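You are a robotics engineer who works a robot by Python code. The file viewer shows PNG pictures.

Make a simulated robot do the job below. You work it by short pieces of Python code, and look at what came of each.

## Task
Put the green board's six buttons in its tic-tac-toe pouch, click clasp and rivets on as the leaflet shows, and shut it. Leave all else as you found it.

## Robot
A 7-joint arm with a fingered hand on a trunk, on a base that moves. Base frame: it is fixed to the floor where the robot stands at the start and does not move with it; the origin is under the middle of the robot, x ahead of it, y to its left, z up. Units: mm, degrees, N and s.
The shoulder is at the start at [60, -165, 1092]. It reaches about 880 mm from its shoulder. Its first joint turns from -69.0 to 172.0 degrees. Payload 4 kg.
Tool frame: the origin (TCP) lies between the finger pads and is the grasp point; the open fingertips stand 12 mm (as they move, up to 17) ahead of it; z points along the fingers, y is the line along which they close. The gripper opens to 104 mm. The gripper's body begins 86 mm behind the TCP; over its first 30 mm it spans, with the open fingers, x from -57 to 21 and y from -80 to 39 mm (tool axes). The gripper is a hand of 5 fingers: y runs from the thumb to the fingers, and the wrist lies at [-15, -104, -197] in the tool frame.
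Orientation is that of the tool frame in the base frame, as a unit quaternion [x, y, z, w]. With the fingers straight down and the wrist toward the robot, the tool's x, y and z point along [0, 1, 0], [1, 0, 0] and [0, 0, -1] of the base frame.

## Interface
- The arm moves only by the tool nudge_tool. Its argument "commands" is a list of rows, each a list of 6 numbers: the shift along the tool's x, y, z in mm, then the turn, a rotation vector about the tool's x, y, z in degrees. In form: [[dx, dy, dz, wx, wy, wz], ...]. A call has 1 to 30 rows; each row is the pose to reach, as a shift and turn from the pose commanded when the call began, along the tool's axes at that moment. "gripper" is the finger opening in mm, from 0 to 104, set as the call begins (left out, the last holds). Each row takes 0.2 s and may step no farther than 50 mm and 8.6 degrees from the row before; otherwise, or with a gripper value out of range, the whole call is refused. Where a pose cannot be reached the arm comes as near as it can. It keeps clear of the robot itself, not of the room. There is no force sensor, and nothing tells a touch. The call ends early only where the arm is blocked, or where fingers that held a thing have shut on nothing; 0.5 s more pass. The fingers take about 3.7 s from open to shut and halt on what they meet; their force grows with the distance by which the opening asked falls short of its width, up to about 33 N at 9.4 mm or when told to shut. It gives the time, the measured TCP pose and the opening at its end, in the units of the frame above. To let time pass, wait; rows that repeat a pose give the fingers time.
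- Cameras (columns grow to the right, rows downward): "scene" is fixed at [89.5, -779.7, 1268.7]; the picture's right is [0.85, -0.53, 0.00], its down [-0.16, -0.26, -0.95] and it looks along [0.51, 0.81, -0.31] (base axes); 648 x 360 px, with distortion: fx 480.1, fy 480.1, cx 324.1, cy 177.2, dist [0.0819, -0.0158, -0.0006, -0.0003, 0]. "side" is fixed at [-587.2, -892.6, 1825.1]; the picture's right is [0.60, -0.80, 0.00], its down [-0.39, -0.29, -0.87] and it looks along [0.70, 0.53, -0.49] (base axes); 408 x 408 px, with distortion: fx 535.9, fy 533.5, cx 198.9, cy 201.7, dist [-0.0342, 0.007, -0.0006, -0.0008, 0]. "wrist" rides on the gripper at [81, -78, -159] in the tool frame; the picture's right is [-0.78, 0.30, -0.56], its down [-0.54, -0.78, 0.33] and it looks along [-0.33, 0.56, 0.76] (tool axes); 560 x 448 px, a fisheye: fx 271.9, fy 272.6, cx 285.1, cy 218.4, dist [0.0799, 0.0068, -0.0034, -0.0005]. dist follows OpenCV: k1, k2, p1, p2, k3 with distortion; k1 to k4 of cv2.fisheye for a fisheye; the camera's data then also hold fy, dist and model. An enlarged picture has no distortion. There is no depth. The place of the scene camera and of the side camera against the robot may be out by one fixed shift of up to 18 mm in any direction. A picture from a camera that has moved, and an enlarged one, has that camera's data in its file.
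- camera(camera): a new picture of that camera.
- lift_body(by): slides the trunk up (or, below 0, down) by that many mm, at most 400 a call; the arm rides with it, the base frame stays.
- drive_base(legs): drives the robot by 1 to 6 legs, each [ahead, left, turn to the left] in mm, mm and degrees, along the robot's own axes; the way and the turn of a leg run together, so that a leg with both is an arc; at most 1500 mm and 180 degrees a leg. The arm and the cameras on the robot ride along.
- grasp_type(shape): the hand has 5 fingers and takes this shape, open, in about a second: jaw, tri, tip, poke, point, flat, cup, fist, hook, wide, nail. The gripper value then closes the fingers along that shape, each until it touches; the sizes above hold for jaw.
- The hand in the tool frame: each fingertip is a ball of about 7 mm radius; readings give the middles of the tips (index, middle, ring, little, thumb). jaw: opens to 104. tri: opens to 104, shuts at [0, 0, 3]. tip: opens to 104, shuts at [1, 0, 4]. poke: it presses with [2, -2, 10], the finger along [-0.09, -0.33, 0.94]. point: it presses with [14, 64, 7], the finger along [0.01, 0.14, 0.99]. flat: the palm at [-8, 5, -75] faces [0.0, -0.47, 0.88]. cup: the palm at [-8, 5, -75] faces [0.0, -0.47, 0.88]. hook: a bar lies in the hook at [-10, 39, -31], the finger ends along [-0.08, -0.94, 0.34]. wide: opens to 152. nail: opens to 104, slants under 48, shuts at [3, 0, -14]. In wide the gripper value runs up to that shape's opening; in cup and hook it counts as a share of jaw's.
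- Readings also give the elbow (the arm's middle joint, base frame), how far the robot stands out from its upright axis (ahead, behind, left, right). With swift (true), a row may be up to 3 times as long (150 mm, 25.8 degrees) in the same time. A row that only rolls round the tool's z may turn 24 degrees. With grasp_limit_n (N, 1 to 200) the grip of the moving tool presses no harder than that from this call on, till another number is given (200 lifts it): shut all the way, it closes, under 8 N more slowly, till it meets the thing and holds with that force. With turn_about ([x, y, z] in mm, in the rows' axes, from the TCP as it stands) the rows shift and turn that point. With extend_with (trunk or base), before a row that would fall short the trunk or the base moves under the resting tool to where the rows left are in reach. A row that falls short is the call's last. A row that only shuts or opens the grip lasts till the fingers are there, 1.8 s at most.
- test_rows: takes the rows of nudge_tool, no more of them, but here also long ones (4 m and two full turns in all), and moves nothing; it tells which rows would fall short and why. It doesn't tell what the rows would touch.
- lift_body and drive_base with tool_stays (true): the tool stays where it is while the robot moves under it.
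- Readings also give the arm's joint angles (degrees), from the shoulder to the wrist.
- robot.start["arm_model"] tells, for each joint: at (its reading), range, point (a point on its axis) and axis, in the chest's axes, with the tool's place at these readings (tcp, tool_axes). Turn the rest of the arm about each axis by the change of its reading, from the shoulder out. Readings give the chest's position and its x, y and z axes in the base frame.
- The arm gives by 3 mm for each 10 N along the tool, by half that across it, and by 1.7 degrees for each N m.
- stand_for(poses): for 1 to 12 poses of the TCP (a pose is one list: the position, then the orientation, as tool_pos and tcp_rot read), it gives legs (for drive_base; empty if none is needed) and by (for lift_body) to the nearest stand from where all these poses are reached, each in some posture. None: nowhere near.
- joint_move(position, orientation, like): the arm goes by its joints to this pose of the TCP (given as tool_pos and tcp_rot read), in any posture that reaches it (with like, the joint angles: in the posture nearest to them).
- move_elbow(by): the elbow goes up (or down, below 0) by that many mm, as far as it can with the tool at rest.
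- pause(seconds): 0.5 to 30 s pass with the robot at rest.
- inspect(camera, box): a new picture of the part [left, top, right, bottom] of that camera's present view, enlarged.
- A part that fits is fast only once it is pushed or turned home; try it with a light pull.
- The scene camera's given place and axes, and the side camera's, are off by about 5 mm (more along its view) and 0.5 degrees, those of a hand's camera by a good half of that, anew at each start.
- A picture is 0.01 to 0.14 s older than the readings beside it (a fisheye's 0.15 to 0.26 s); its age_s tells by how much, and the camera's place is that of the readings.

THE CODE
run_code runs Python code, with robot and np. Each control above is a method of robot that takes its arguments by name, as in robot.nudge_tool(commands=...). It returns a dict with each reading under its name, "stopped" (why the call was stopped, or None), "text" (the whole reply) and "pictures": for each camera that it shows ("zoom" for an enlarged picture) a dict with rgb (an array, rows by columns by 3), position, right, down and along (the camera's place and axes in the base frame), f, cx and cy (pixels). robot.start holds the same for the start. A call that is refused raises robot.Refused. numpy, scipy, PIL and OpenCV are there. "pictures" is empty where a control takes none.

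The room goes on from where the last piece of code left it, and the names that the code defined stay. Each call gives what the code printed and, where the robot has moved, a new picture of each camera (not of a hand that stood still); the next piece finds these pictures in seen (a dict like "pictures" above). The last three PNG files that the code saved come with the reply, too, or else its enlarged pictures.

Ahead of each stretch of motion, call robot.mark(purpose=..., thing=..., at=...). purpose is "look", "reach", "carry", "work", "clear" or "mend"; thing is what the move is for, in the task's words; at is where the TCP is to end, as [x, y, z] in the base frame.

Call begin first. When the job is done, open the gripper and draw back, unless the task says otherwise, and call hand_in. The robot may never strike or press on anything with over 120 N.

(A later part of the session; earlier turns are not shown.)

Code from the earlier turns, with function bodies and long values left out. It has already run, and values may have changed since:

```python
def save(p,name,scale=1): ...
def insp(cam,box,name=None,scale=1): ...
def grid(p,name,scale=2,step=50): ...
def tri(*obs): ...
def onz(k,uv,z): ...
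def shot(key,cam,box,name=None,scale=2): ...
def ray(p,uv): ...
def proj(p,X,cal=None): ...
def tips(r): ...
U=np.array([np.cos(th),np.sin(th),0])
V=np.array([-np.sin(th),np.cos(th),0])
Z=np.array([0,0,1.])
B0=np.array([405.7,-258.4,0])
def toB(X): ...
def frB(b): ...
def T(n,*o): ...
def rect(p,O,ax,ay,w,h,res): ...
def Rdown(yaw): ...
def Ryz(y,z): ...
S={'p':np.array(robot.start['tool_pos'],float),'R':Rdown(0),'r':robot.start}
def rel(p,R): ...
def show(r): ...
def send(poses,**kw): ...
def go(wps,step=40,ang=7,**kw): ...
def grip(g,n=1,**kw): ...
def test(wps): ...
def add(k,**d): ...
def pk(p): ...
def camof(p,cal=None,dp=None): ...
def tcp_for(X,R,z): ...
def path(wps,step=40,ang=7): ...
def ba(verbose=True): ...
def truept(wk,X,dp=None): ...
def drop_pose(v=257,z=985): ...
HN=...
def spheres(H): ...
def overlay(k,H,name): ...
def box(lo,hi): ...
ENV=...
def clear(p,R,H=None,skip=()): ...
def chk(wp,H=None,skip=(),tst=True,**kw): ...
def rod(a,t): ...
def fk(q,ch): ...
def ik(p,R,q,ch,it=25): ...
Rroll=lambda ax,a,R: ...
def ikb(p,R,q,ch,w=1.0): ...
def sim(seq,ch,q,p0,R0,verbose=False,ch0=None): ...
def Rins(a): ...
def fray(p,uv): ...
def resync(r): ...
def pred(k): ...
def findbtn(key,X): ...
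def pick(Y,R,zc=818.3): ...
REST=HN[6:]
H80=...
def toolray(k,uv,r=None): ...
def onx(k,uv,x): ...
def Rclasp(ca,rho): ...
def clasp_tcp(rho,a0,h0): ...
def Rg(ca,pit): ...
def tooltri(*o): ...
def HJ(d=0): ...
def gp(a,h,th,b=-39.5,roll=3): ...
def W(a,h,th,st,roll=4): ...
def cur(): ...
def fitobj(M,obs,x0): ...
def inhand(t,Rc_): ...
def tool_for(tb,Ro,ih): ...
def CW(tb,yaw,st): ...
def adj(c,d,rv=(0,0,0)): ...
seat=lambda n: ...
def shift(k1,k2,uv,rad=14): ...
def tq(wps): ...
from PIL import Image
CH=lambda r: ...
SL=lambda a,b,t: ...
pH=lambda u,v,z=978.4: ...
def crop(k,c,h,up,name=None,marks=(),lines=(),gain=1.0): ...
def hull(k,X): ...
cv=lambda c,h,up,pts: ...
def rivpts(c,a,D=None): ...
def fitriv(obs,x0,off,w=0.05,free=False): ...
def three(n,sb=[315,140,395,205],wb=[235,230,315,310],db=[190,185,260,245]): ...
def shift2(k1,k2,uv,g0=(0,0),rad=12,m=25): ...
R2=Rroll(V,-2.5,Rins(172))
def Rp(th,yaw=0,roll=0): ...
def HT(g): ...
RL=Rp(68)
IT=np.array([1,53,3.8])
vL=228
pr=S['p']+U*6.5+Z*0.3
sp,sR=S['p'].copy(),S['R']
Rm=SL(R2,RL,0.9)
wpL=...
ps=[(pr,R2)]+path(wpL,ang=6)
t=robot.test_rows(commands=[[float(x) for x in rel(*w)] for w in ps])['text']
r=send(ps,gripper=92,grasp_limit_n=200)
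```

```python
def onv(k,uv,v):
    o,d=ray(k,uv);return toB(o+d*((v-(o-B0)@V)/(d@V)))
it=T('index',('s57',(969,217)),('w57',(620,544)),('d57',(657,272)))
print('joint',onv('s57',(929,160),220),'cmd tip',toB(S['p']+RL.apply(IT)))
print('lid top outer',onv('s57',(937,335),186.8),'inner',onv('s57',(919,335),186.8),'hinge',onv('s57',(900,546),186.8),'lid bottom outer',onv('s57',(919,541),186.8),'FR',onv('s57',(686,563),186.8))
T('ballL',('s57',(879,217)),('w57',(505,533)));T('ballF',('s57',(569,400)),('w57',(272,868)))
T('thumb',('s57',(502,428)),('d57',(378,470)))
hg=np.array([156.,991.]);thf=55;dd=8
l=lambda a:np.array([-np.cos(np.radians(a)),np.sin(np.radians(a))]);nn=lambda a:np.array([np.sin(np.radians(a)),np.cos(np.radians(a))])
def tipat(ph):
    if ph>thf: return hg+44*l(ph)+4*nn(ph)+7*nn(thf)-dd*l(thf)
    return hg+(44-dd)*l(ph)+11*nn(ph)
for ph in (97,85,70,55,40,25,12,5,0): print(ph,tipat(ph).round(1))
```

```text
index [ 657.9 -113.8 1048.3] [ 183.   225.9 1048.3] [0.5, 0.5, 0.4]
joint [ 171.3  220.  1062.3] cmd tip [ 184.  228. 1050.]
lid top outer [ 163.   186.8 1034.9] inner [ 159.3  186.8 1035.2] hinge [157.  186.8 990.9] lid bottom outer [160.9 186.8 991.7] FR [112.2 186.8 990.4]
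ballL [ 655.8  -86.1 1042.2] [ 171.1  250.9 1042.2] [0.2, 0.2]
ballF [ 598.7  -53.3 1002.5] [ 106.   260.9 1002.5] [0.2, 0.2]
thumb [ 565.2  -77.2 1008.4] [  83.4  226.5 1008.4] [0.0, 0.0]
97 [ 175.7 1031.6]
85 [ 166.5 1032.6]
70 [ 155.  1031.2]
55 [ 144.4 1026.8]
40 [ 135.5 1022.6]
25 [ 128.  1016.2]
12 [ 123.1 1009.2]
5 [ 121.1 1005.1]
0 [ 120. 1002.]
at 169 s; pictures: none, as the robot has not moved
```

```python
tp_=lambda u,z:frB([u+1,vL,z+1.2])-RL.apply(IT)
wpc=[(tp_(180,1034),RL,8),(tp_(174,1031),RL,6),(tp_(166,1031.8),RL,6),(tp_(154.5,1030.6),RL,7),(tp_(144,1026.6),RL,7),(tp_(135,1022.3),RL,7),(tp_(128,1016.3),RL,6),(tp_(123.5,1009.5),RL,5),(tp_(122,1003),RL,3.5)]
ps=path(wpc)
for p,R in ps: print(toB(p+R.apply(IT)),[(n,v[0]) for n,v in clear(p,R,HT(92),('lid','ballL'))[:2]])
t=robot.test_rows(commands=[[float(x) for x in rel(*w)] for w in ps])['text'];assert 'every row' in t
robot.mark(purpose='work',thing='shut the lid of the pouch',at=[float(x) for x in tp_(122,999)])
r=go(wpc)
three(58,wb=[150,100,420,340])
```

```text
[ 183.1  228.  1040.9] [('rivR', 14.7), ('clasp', 20.5)]
[ 181.   228.  1035.2] [('rivR', 12.8), ('clasp', 20.8)]
[ 176.1  228.  1032.3] [('rivR', 15.9), ('clasp', 25.2)]
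[ 170.6  228.  1032.7] [('rivR', 21.2), ('clasp', 30.7)]
[ 164.6  228.  1032.9] [('rivR', 27.0), ('clasp', 34.9)]
[ 158.   228.  1032.2] [('clasp', 33.3), ('rivR', 33.3)]
[ 151.6  228.  1030.7] [('clasp', 31.8), ('pouch', 35.2)]
[ 145.5  228.  1028. ] [('clasp', 29.1), ('pouch', 32.5)]
[ 139.4  228.  1025.3] [('clasp', 26.4), ('pouch', 29.8)]
[ 134.1  228.  1022.2] [('clasp', 23.2), ('pouch', 26.6)]
[ 129.8  228.  1018.4] [('clasp', 19.5), ('pouch', 22.9)]
[ 126.6  228.  1014.5] [('clasp', 15.5), ('pouch', 18.9)]
[ 124.5  228.  1010.6] [('clasp', 11.7), ('pouch', 15.1)]
[ 123.4  228.  1007.2] [('clasp', 8.3), ('pouch', 11.7)]
[ 123.   228.  1004.2] [('clasp', 5.3), ('pouch', 8.7)]
t 172.5 stopped None pos [553.4, -73.9, 988.6] B [ 71.2 225.4 988.6] err [-1.8 -1.1  0.7] rot err [-0.28 -0.18  0.18] grip 93.7
 tips [[0.5, 53.7, 3.9], [-8.8, -4.2, -47.1], [-24.8, -7.3, -55.4], [-35.9, -8.5, -62.2], [0.3, -54.2, 2.7]] 
 q [-42.3, 65.8, 63.4, 135.5, 35.2, -88.6, 58.8] elbow [187.1, -232.1, 997.3] chest [1.4, 209.6, 1092.3]
at 172 s; pictures: scene, wrist, side, a.png, c.png, b.png
```

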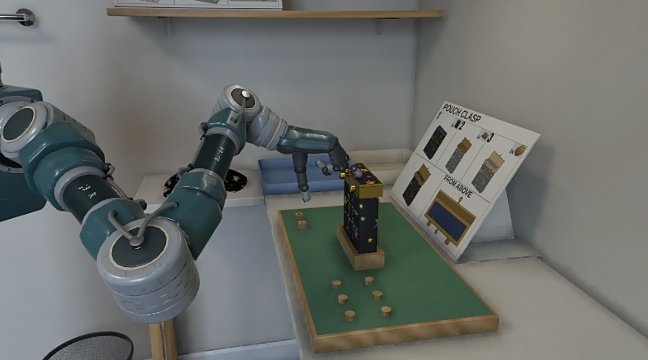

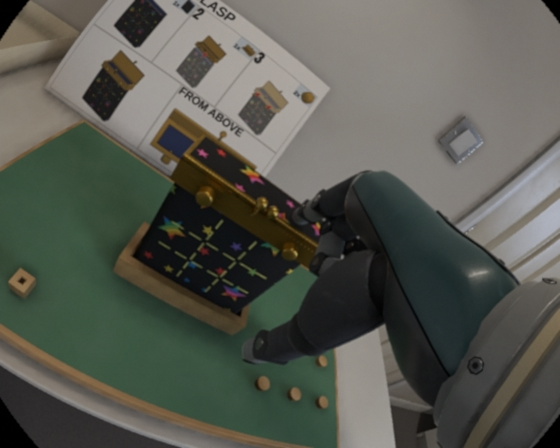

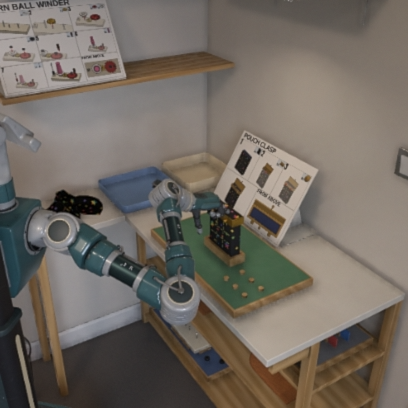

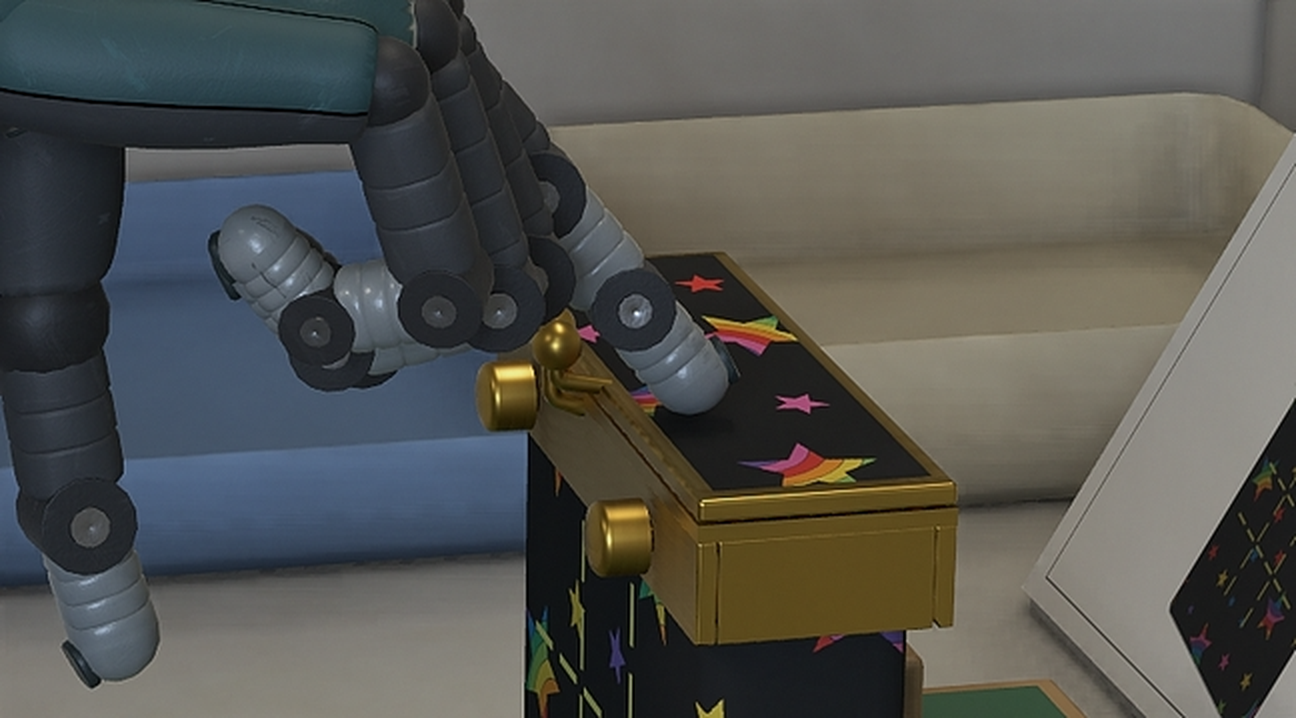

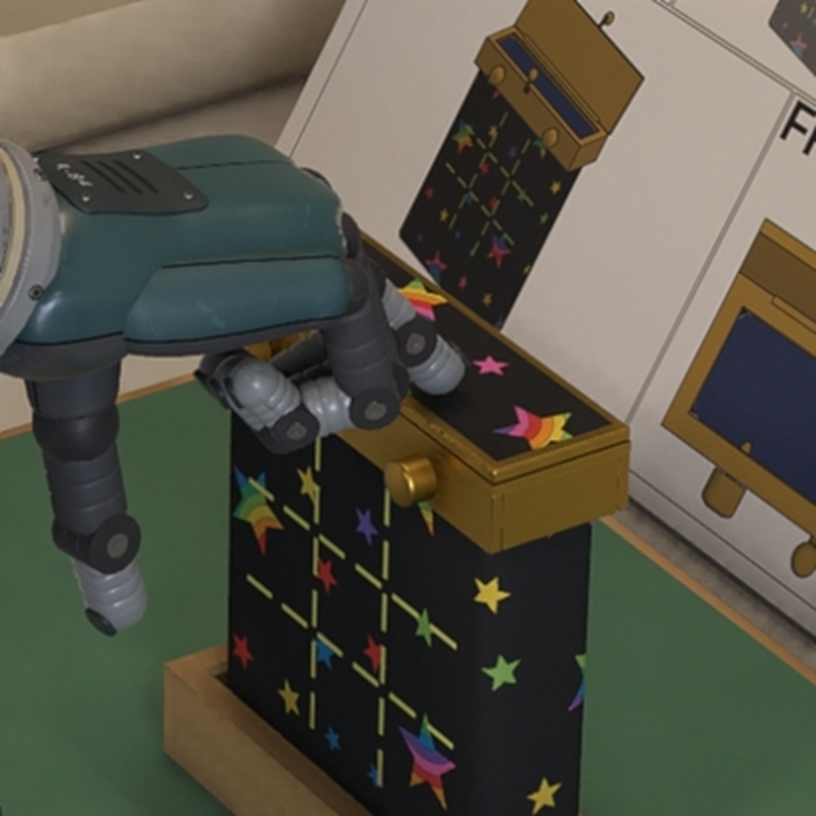

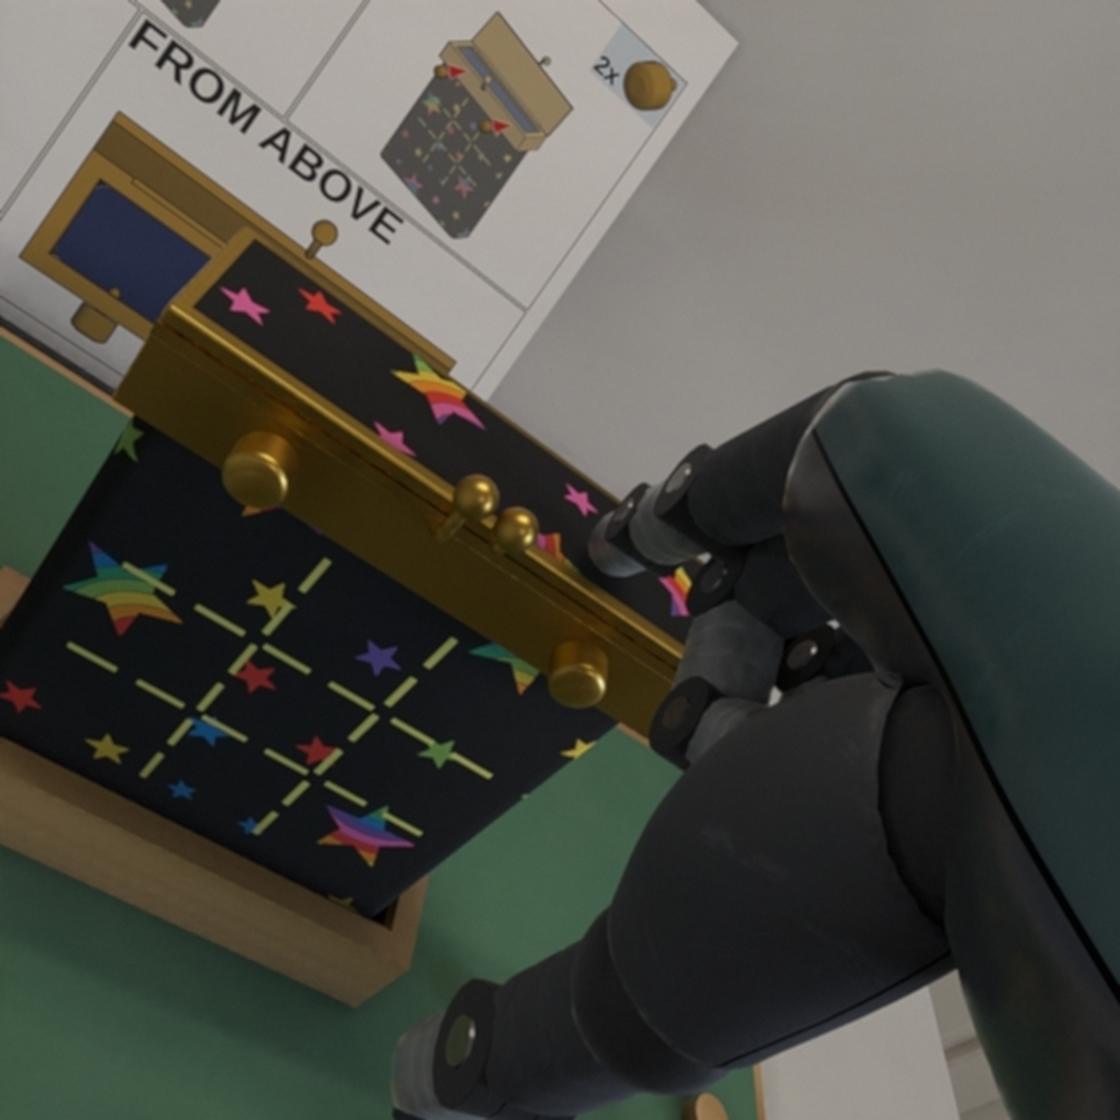

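```python
shot('s58b','scene',[340,168,390,200])
r=go([(tp_(122.3,997.3),RL,2)])
three(59,wb=[150,100,420,340])
shot('s59b','scene',[340,168,390,200])
for uv in [(704,506),(810,465),(950,626),(705,632),(690,385),(556,345)]: print(uv,shift2('s58','s59',uv,rad=8,m=18))
Image.fromarray(np.vstack([crop(k,(825,520),150,4,gain=1.5)[350:800] for k in ('s58','s59')])).save('c.png')
```

```text
t 173.5 stopped None pos [554.4, -72.4, 982.9] B [ 71.6 227.1 982.9] err [-1.   0.5  0.7] rot err [-0.12 -0.37  0.06] grip 93.7
 tips [[-1.2, 55.6, 3.2], [-8.8, -4.2, -47.1], [-24.8, -7.3, -55.4], [-35.9, -8.5, -62.2], [0.3, -54.2, 2.7]] 
 q [-42.5, 65.2, 62.5, 135.6, 34.2, -87.7, 59.3] elbow [188.2, -231.6, 995.4] chest [0.4, 209.2, 1092.5]
(704, 506) (array([ 2.75, -0.75]), 0.92)
(810, 465) (array([ 2.75, -0.25]), 0.99)
(950, 626) (array([2.5, 0. ]), 0.99)
(705, 632) (array([ 2.25, -0.75]), 0.91)
(690, 385) (array([ 6.75, 20.25]), 0.99)
(556, 345) (array([3.75, 1.75]), 0.48)
at 173 s; pictures: scene, wrist, side, a.png, b.png, c.png
```

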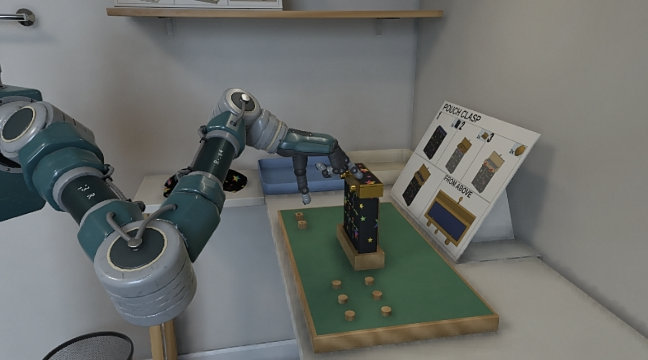

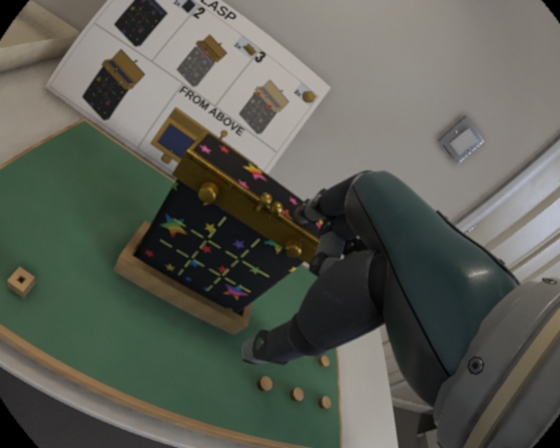

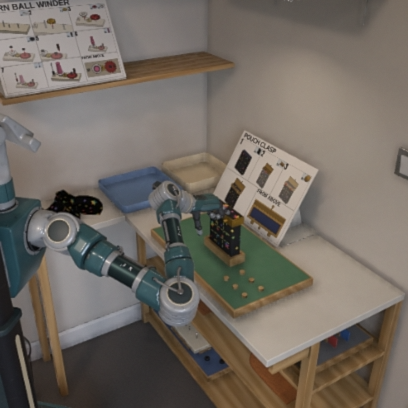

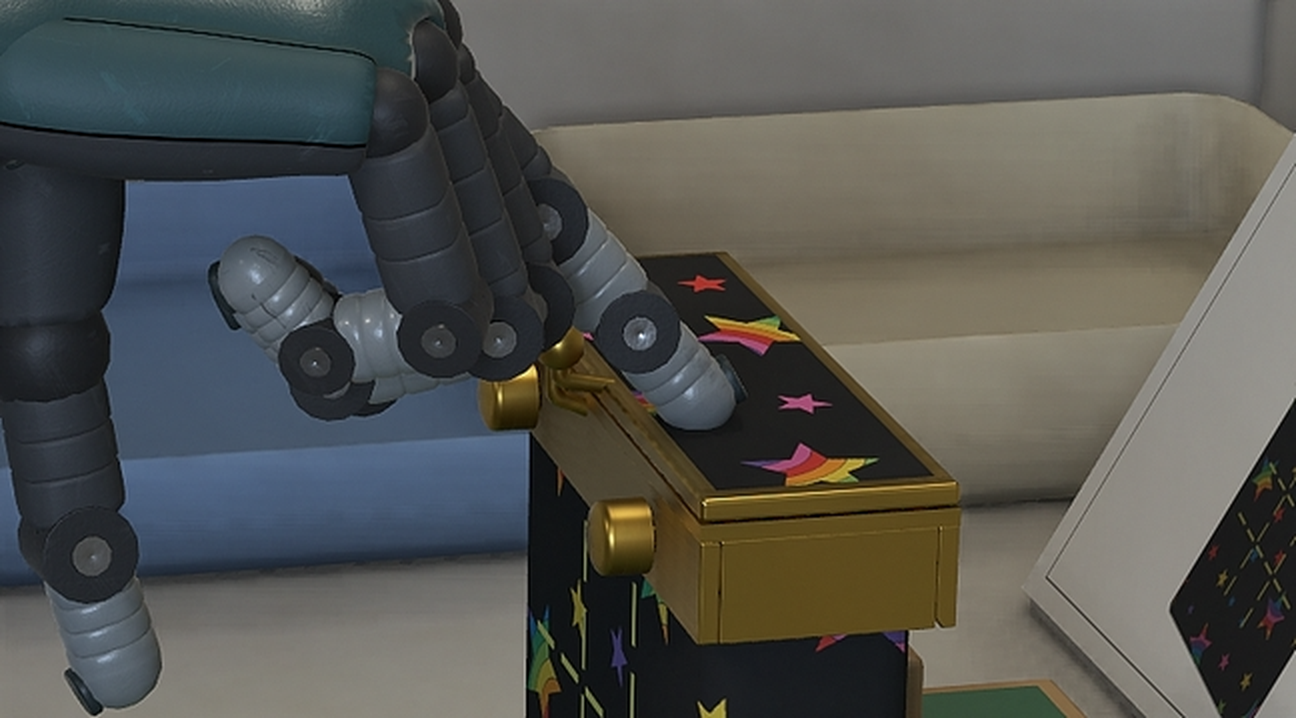

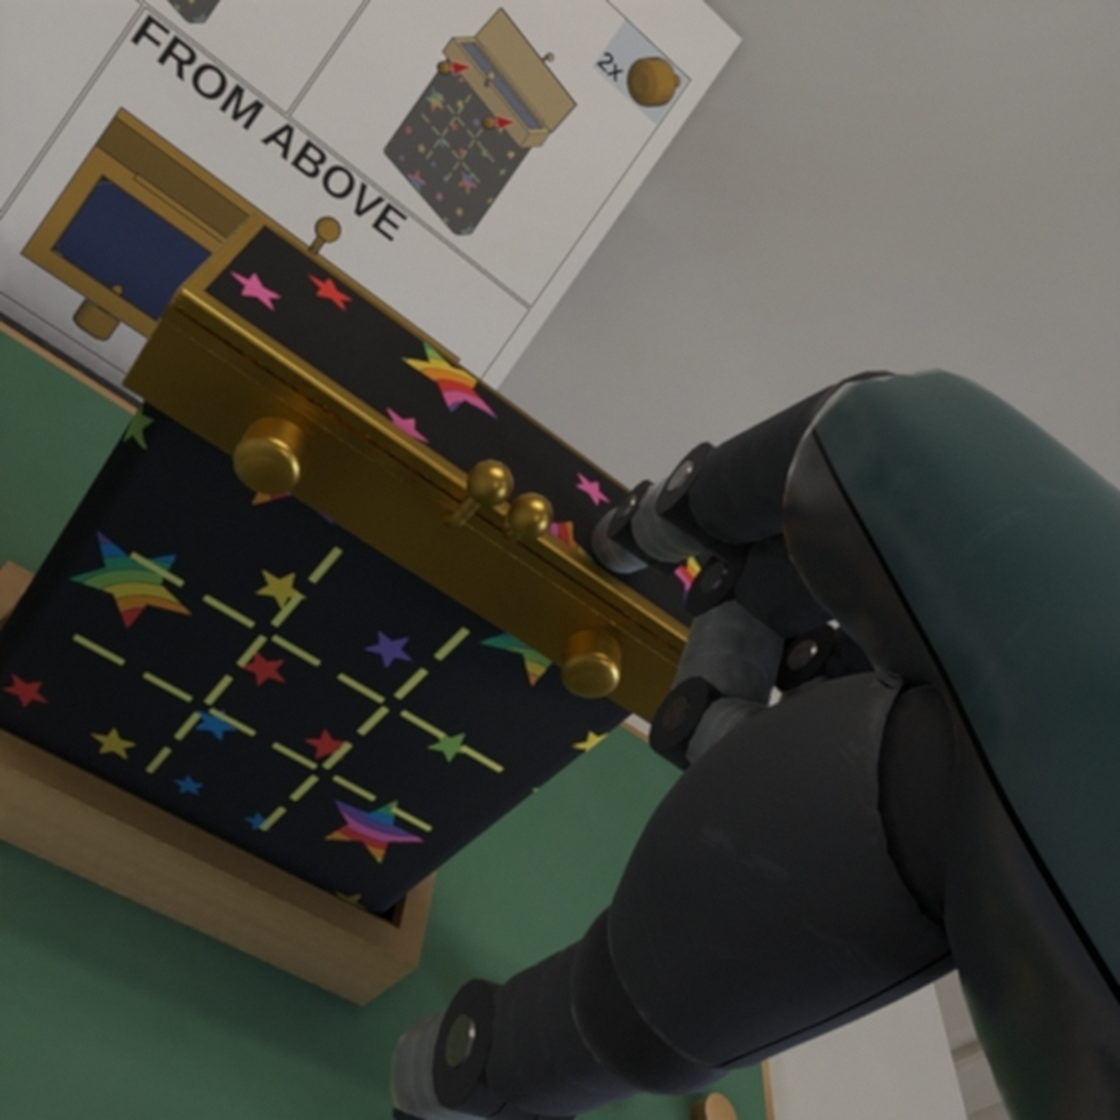

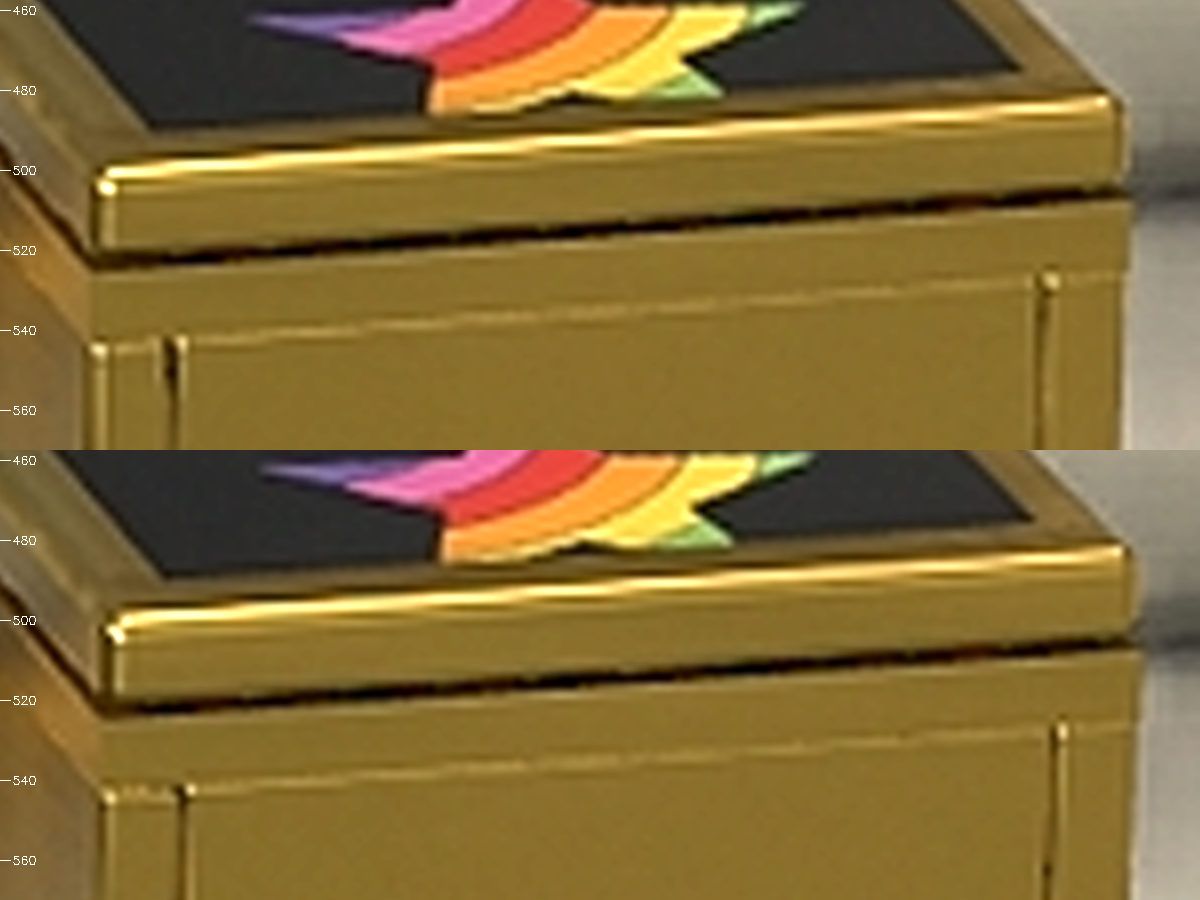

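```python
r=go([(tp_(121.5,993.3),RL,2)])
shot('s60','scene',[315,140,395,205],'a.png')
for uv in [(706,506),(812,465),(952,626),(707,632),(697,405),(437,341)]: print(uv,shift2('s59','s60',uv,rad=8,m=18))
away=frB([20,215,1070])
wpe=[(S['p']+Z*22-U*2,RL,10),(away,Rp(55))]
ps=path(wpe)
for p,R in ps: print(toB(p),[(n,v[0]) for n,v in clear(p,R,HT(100),('lid','ballL'))[:2]])
print(robot.test_rows(commands=[[float(x) for x in rel(*w)] for w in ps])['text'][:300])
```

```text
t 174.6 stopped None pos [554.7, -73.7, 981.6] B [ 72.3 226.  981.6] err [ 0.  -1.1  3.4] rot err [-0.13 -0.79  0.15] grip 92.9
 tips [[0.6, 54.6, 3.9], [-8.8, -4.2, -47.1], [-24.8, -7.3, -55.4], [-35.9, -8.5, -62.2], [0.3, -54.2, 2.7]] 
 q [-42.5, 64.8, 62.3, 135.8, 33.7, -87.3, 59.3] elbow [183.7, -232.1, 989.6] chest [0.1, 209.3, 1092.5]
(706, 506) (array([-2.5,  1. ]), 0.92)
(812, 465) (array([-2.5 ,  0.25]), 0.99)
(952, 626) (array([-2.25,  0.  ]), 0.99)
(707, 632) (array([-2.,  1.]), 0.94)
(697, 405) (array([-2.,  3.]), 0.98)
(437, 341) (array([-4.5 ,  8.25]), 0.83)
[ 71.6 227.  982.6] [('clasp', 1.5), ('pouch', 4.9)]
[ 70.7 227.  993.3] [('clasp', 12.2), ('pouch', 15.6)]
[  66.8  226.4 1008.3] [('clasp', 29.5), ('ballF', 30.2)]
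[  48.1  221.9 1034.8] [('ballF', 54.9), ('clasp', 61.8)]
[  20.  215. 1070.] [('ballF', 98.1), ('clasp', 108.6)]
would fall short: row 5 (row 5: joint 4 at its end (1 is at the shoulder); short by 30.0 mm and 4.0 degrees; the last pose is in reach with the trunk moved by -50.0 mm; with extend_with the robot looks for a place from which the rows are in reach)
fingertips at the last pose, as now bent (base frame
at 175 s; pictures: scene, wrist, side, a.png
```

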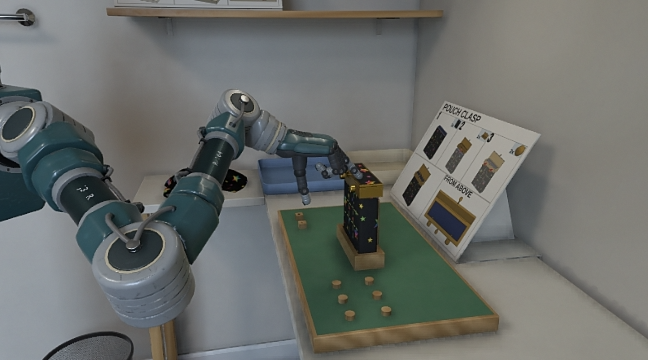

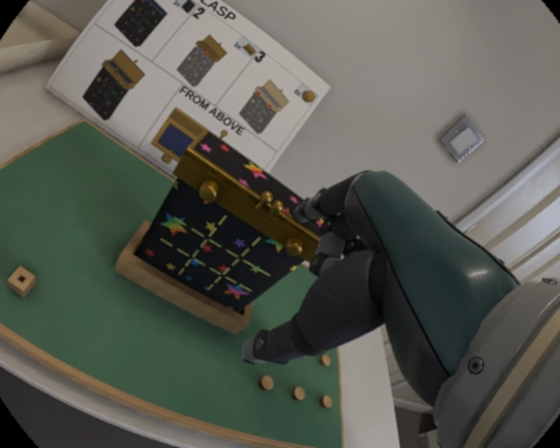

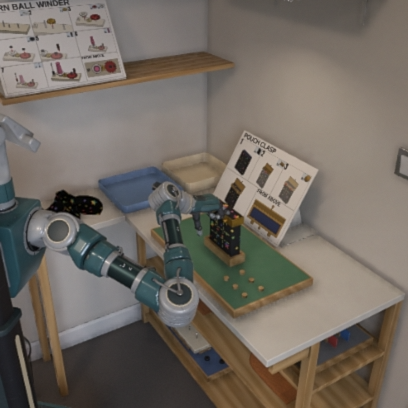

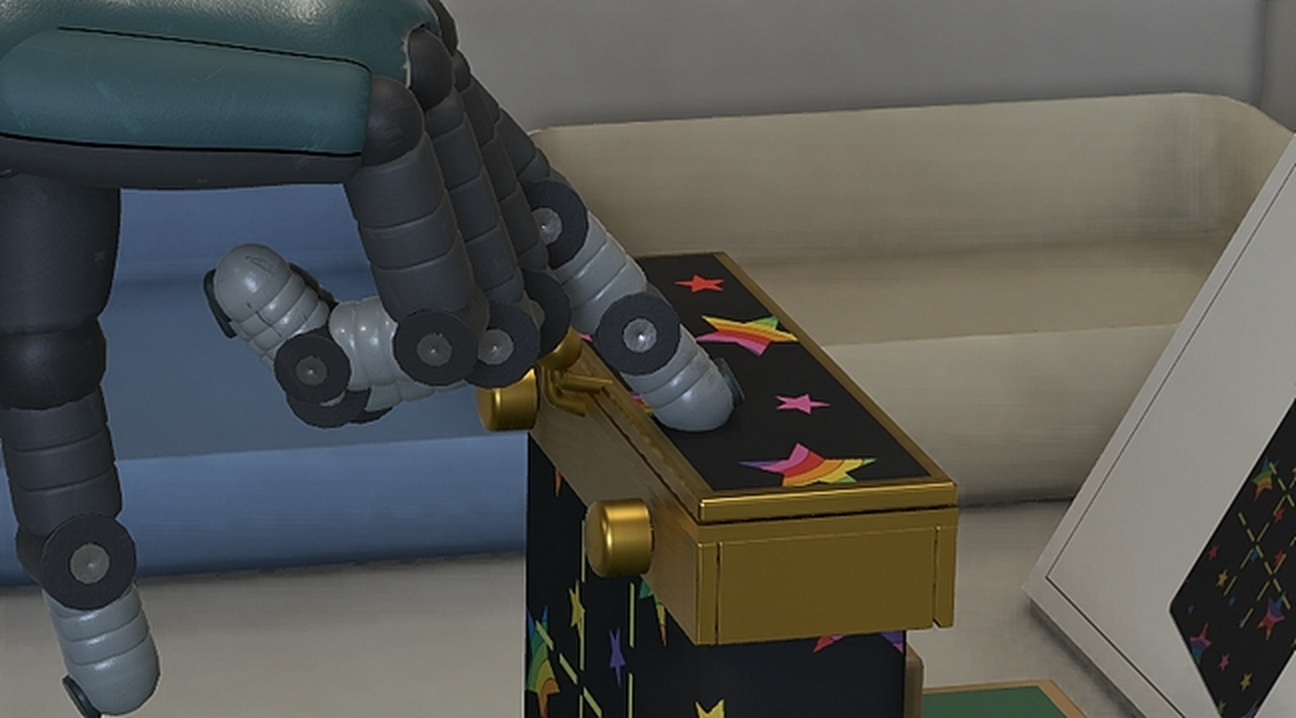

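```python
away=frB([62,215,1115])
wpe=[(S['p']+Z*22-U*1,RL,10),(away,RL)]
ps=path(wpe)
t=robot.test_rows(commands=[[float(x) for x in rel(*w)] for w in ps])['text'];print(t[:200]);assert 'every row' in t
robot.mark(purpose='clear',thing='shut pouch',at=[float(x) for x in away])
r=go(wpe)
shot('s61','scene',[315,140,395,205],'a.png')
shot('s61w','scene',[255,140,515,360],'b.png')
shot('d61w','side',[20,120,408,408],'c.png',scale=3)
```

```text
every row is in reach
fingertips at the last pose, as now bent (base frame): [[589.0, -99.0, 1132.0], [517.0, -81.0, 1157.0], [506.0, -94.0, 1163.0], [499.0, -103.0, 1169.0], [495.0, -63.0, 1092.0]]
t 176.3 stopped None pos [540.5, -79.1, 1111.3] B [  61.   215.9 1111.3] err [-0.6  1.2 -3.7] rot err [0.02 0.02 0.15] grip 93.6
 tips [[0.3, 48.8, 5.7], [-8.8, -4.2, -47.1], [-24.8, -7.3, -55.4], [-35.9, -8.5, -62.2], [0.3, -54.2, 2.7]] 
 q [-31.9, 77.4, 76.8, 128.9, 51.0, -103.9, 50.7] elbow [241.5, -226.7, 1044.4] chest [2.0, 209.5, 1091.1]
at 176 s; pictures: scene, wrist, side, a.png, b.png, c.png
```

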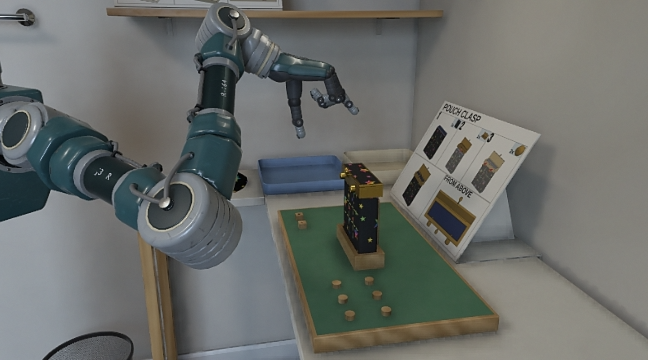

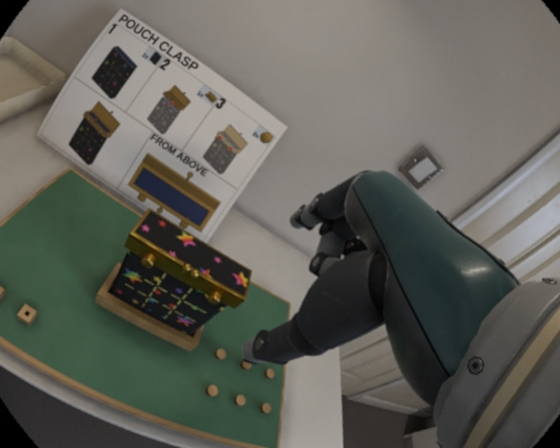

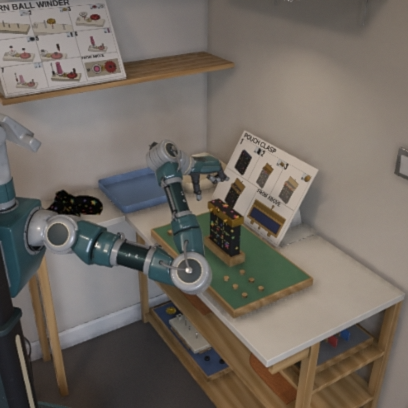

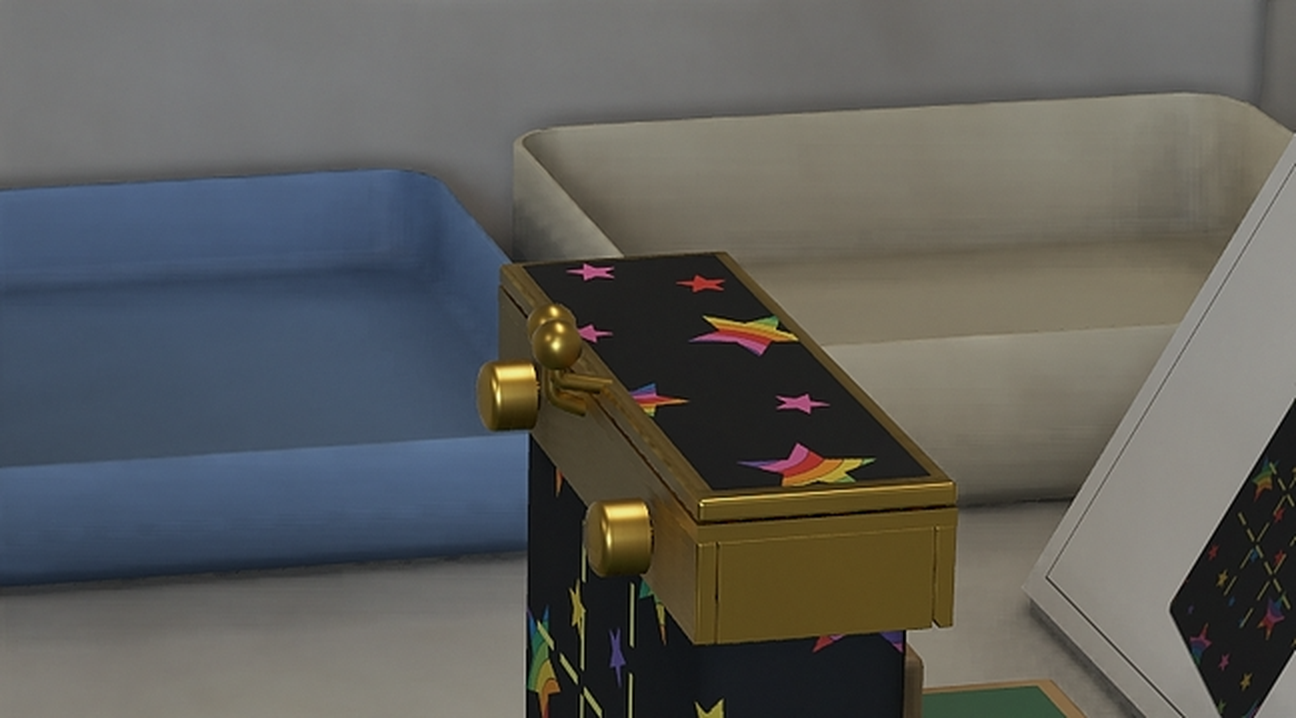

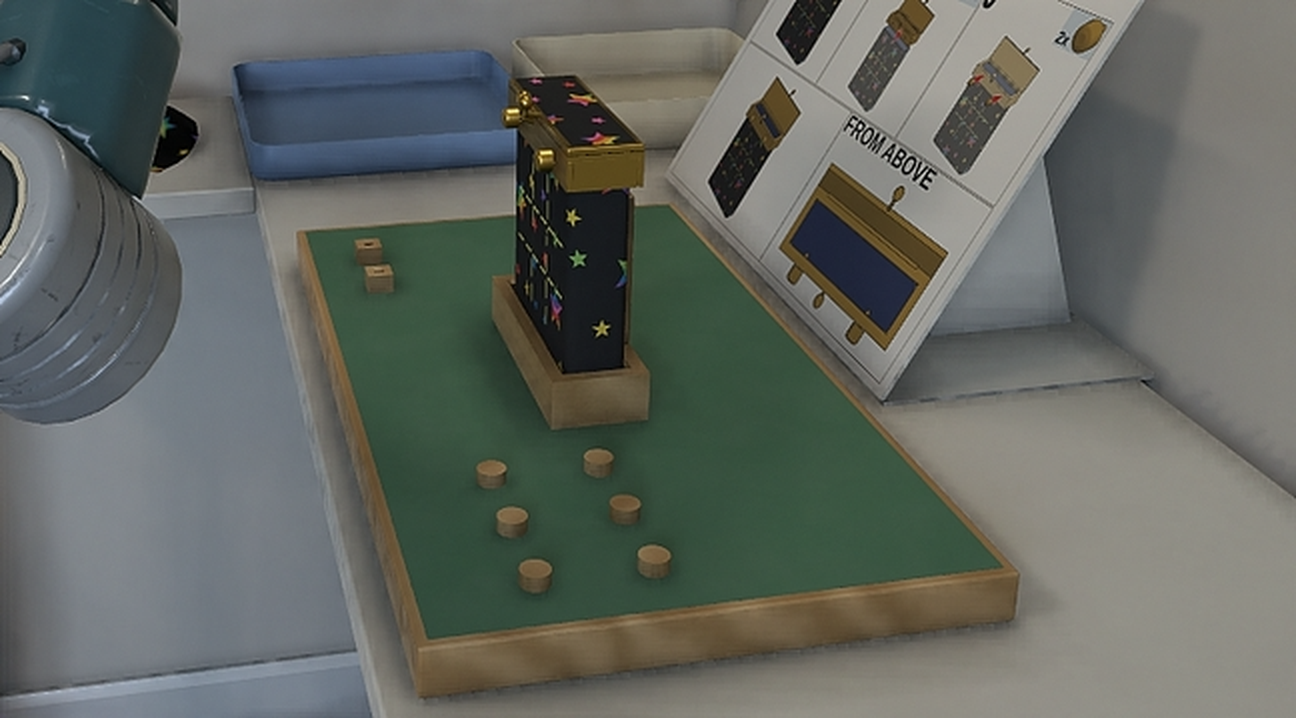

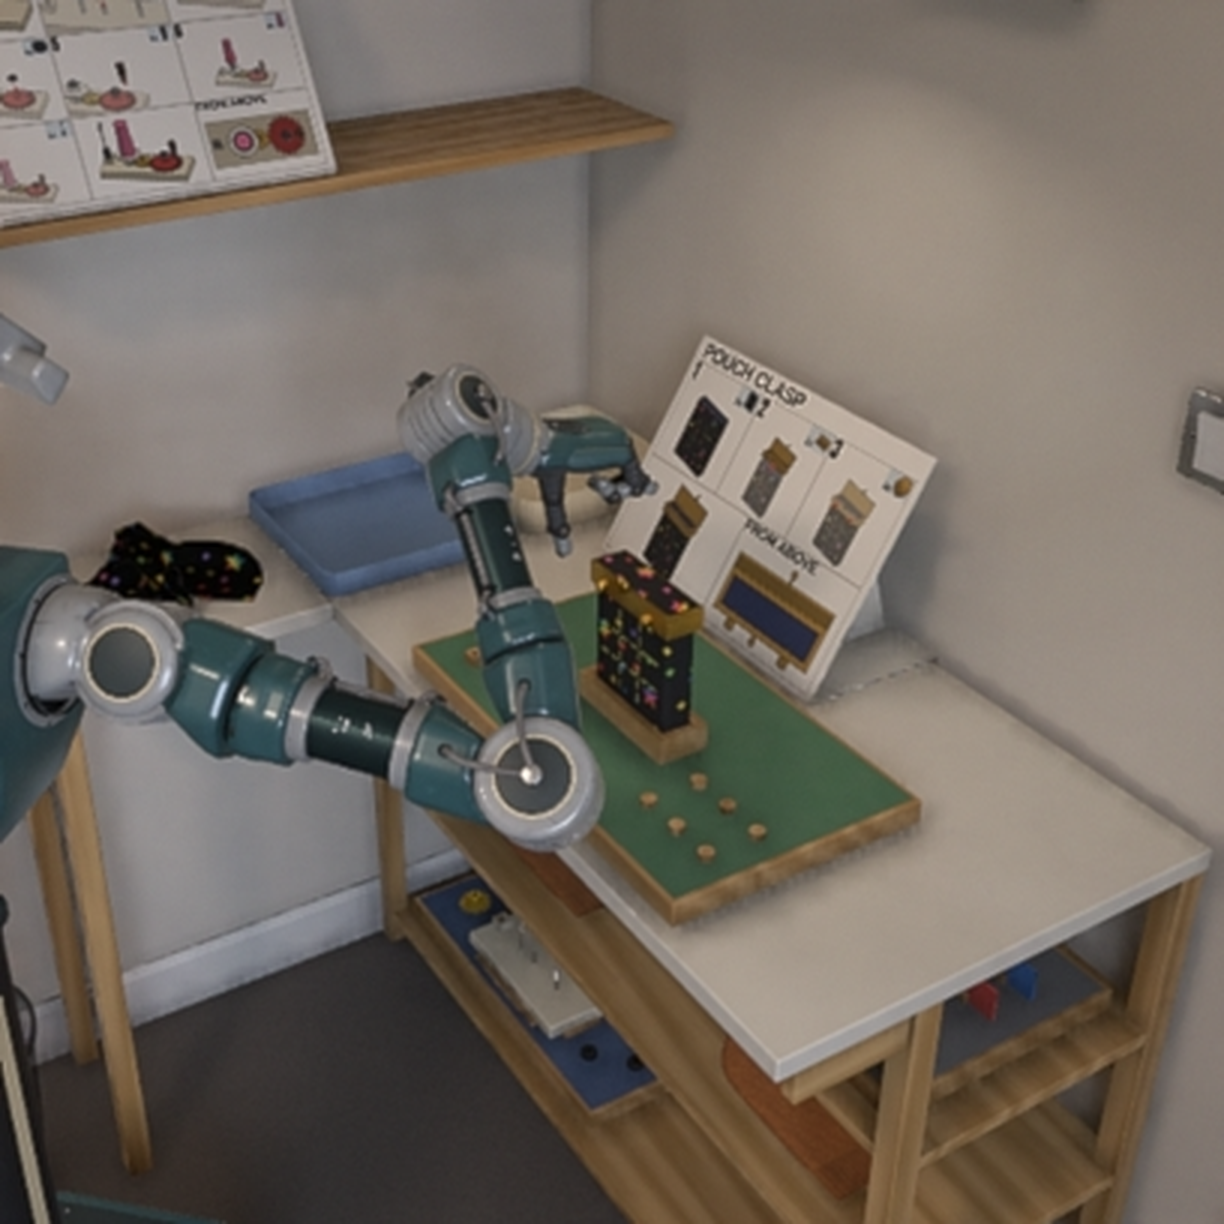

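```python
a=robot.start['pictures']['scene']['rgb'];b=robot.camera(camera='scene')['pictures']['scene']['rgb']
Image.fromarray(np.vstack([a,b])).resize((1296,1440)).save('a.png')
a=robot.start['pictures']['side']['rgb'];b=robot.camera(camera='side')['pictures']['side']['rgb']
Image.fromarray(np.hstack([a,b])).resize((1632,816)).save('b.png')
_=shot('w61','wrist',[85,190,285,360],'c.png')
```

```text
at 176 s; pictures: a.png, b.png, c.png
```

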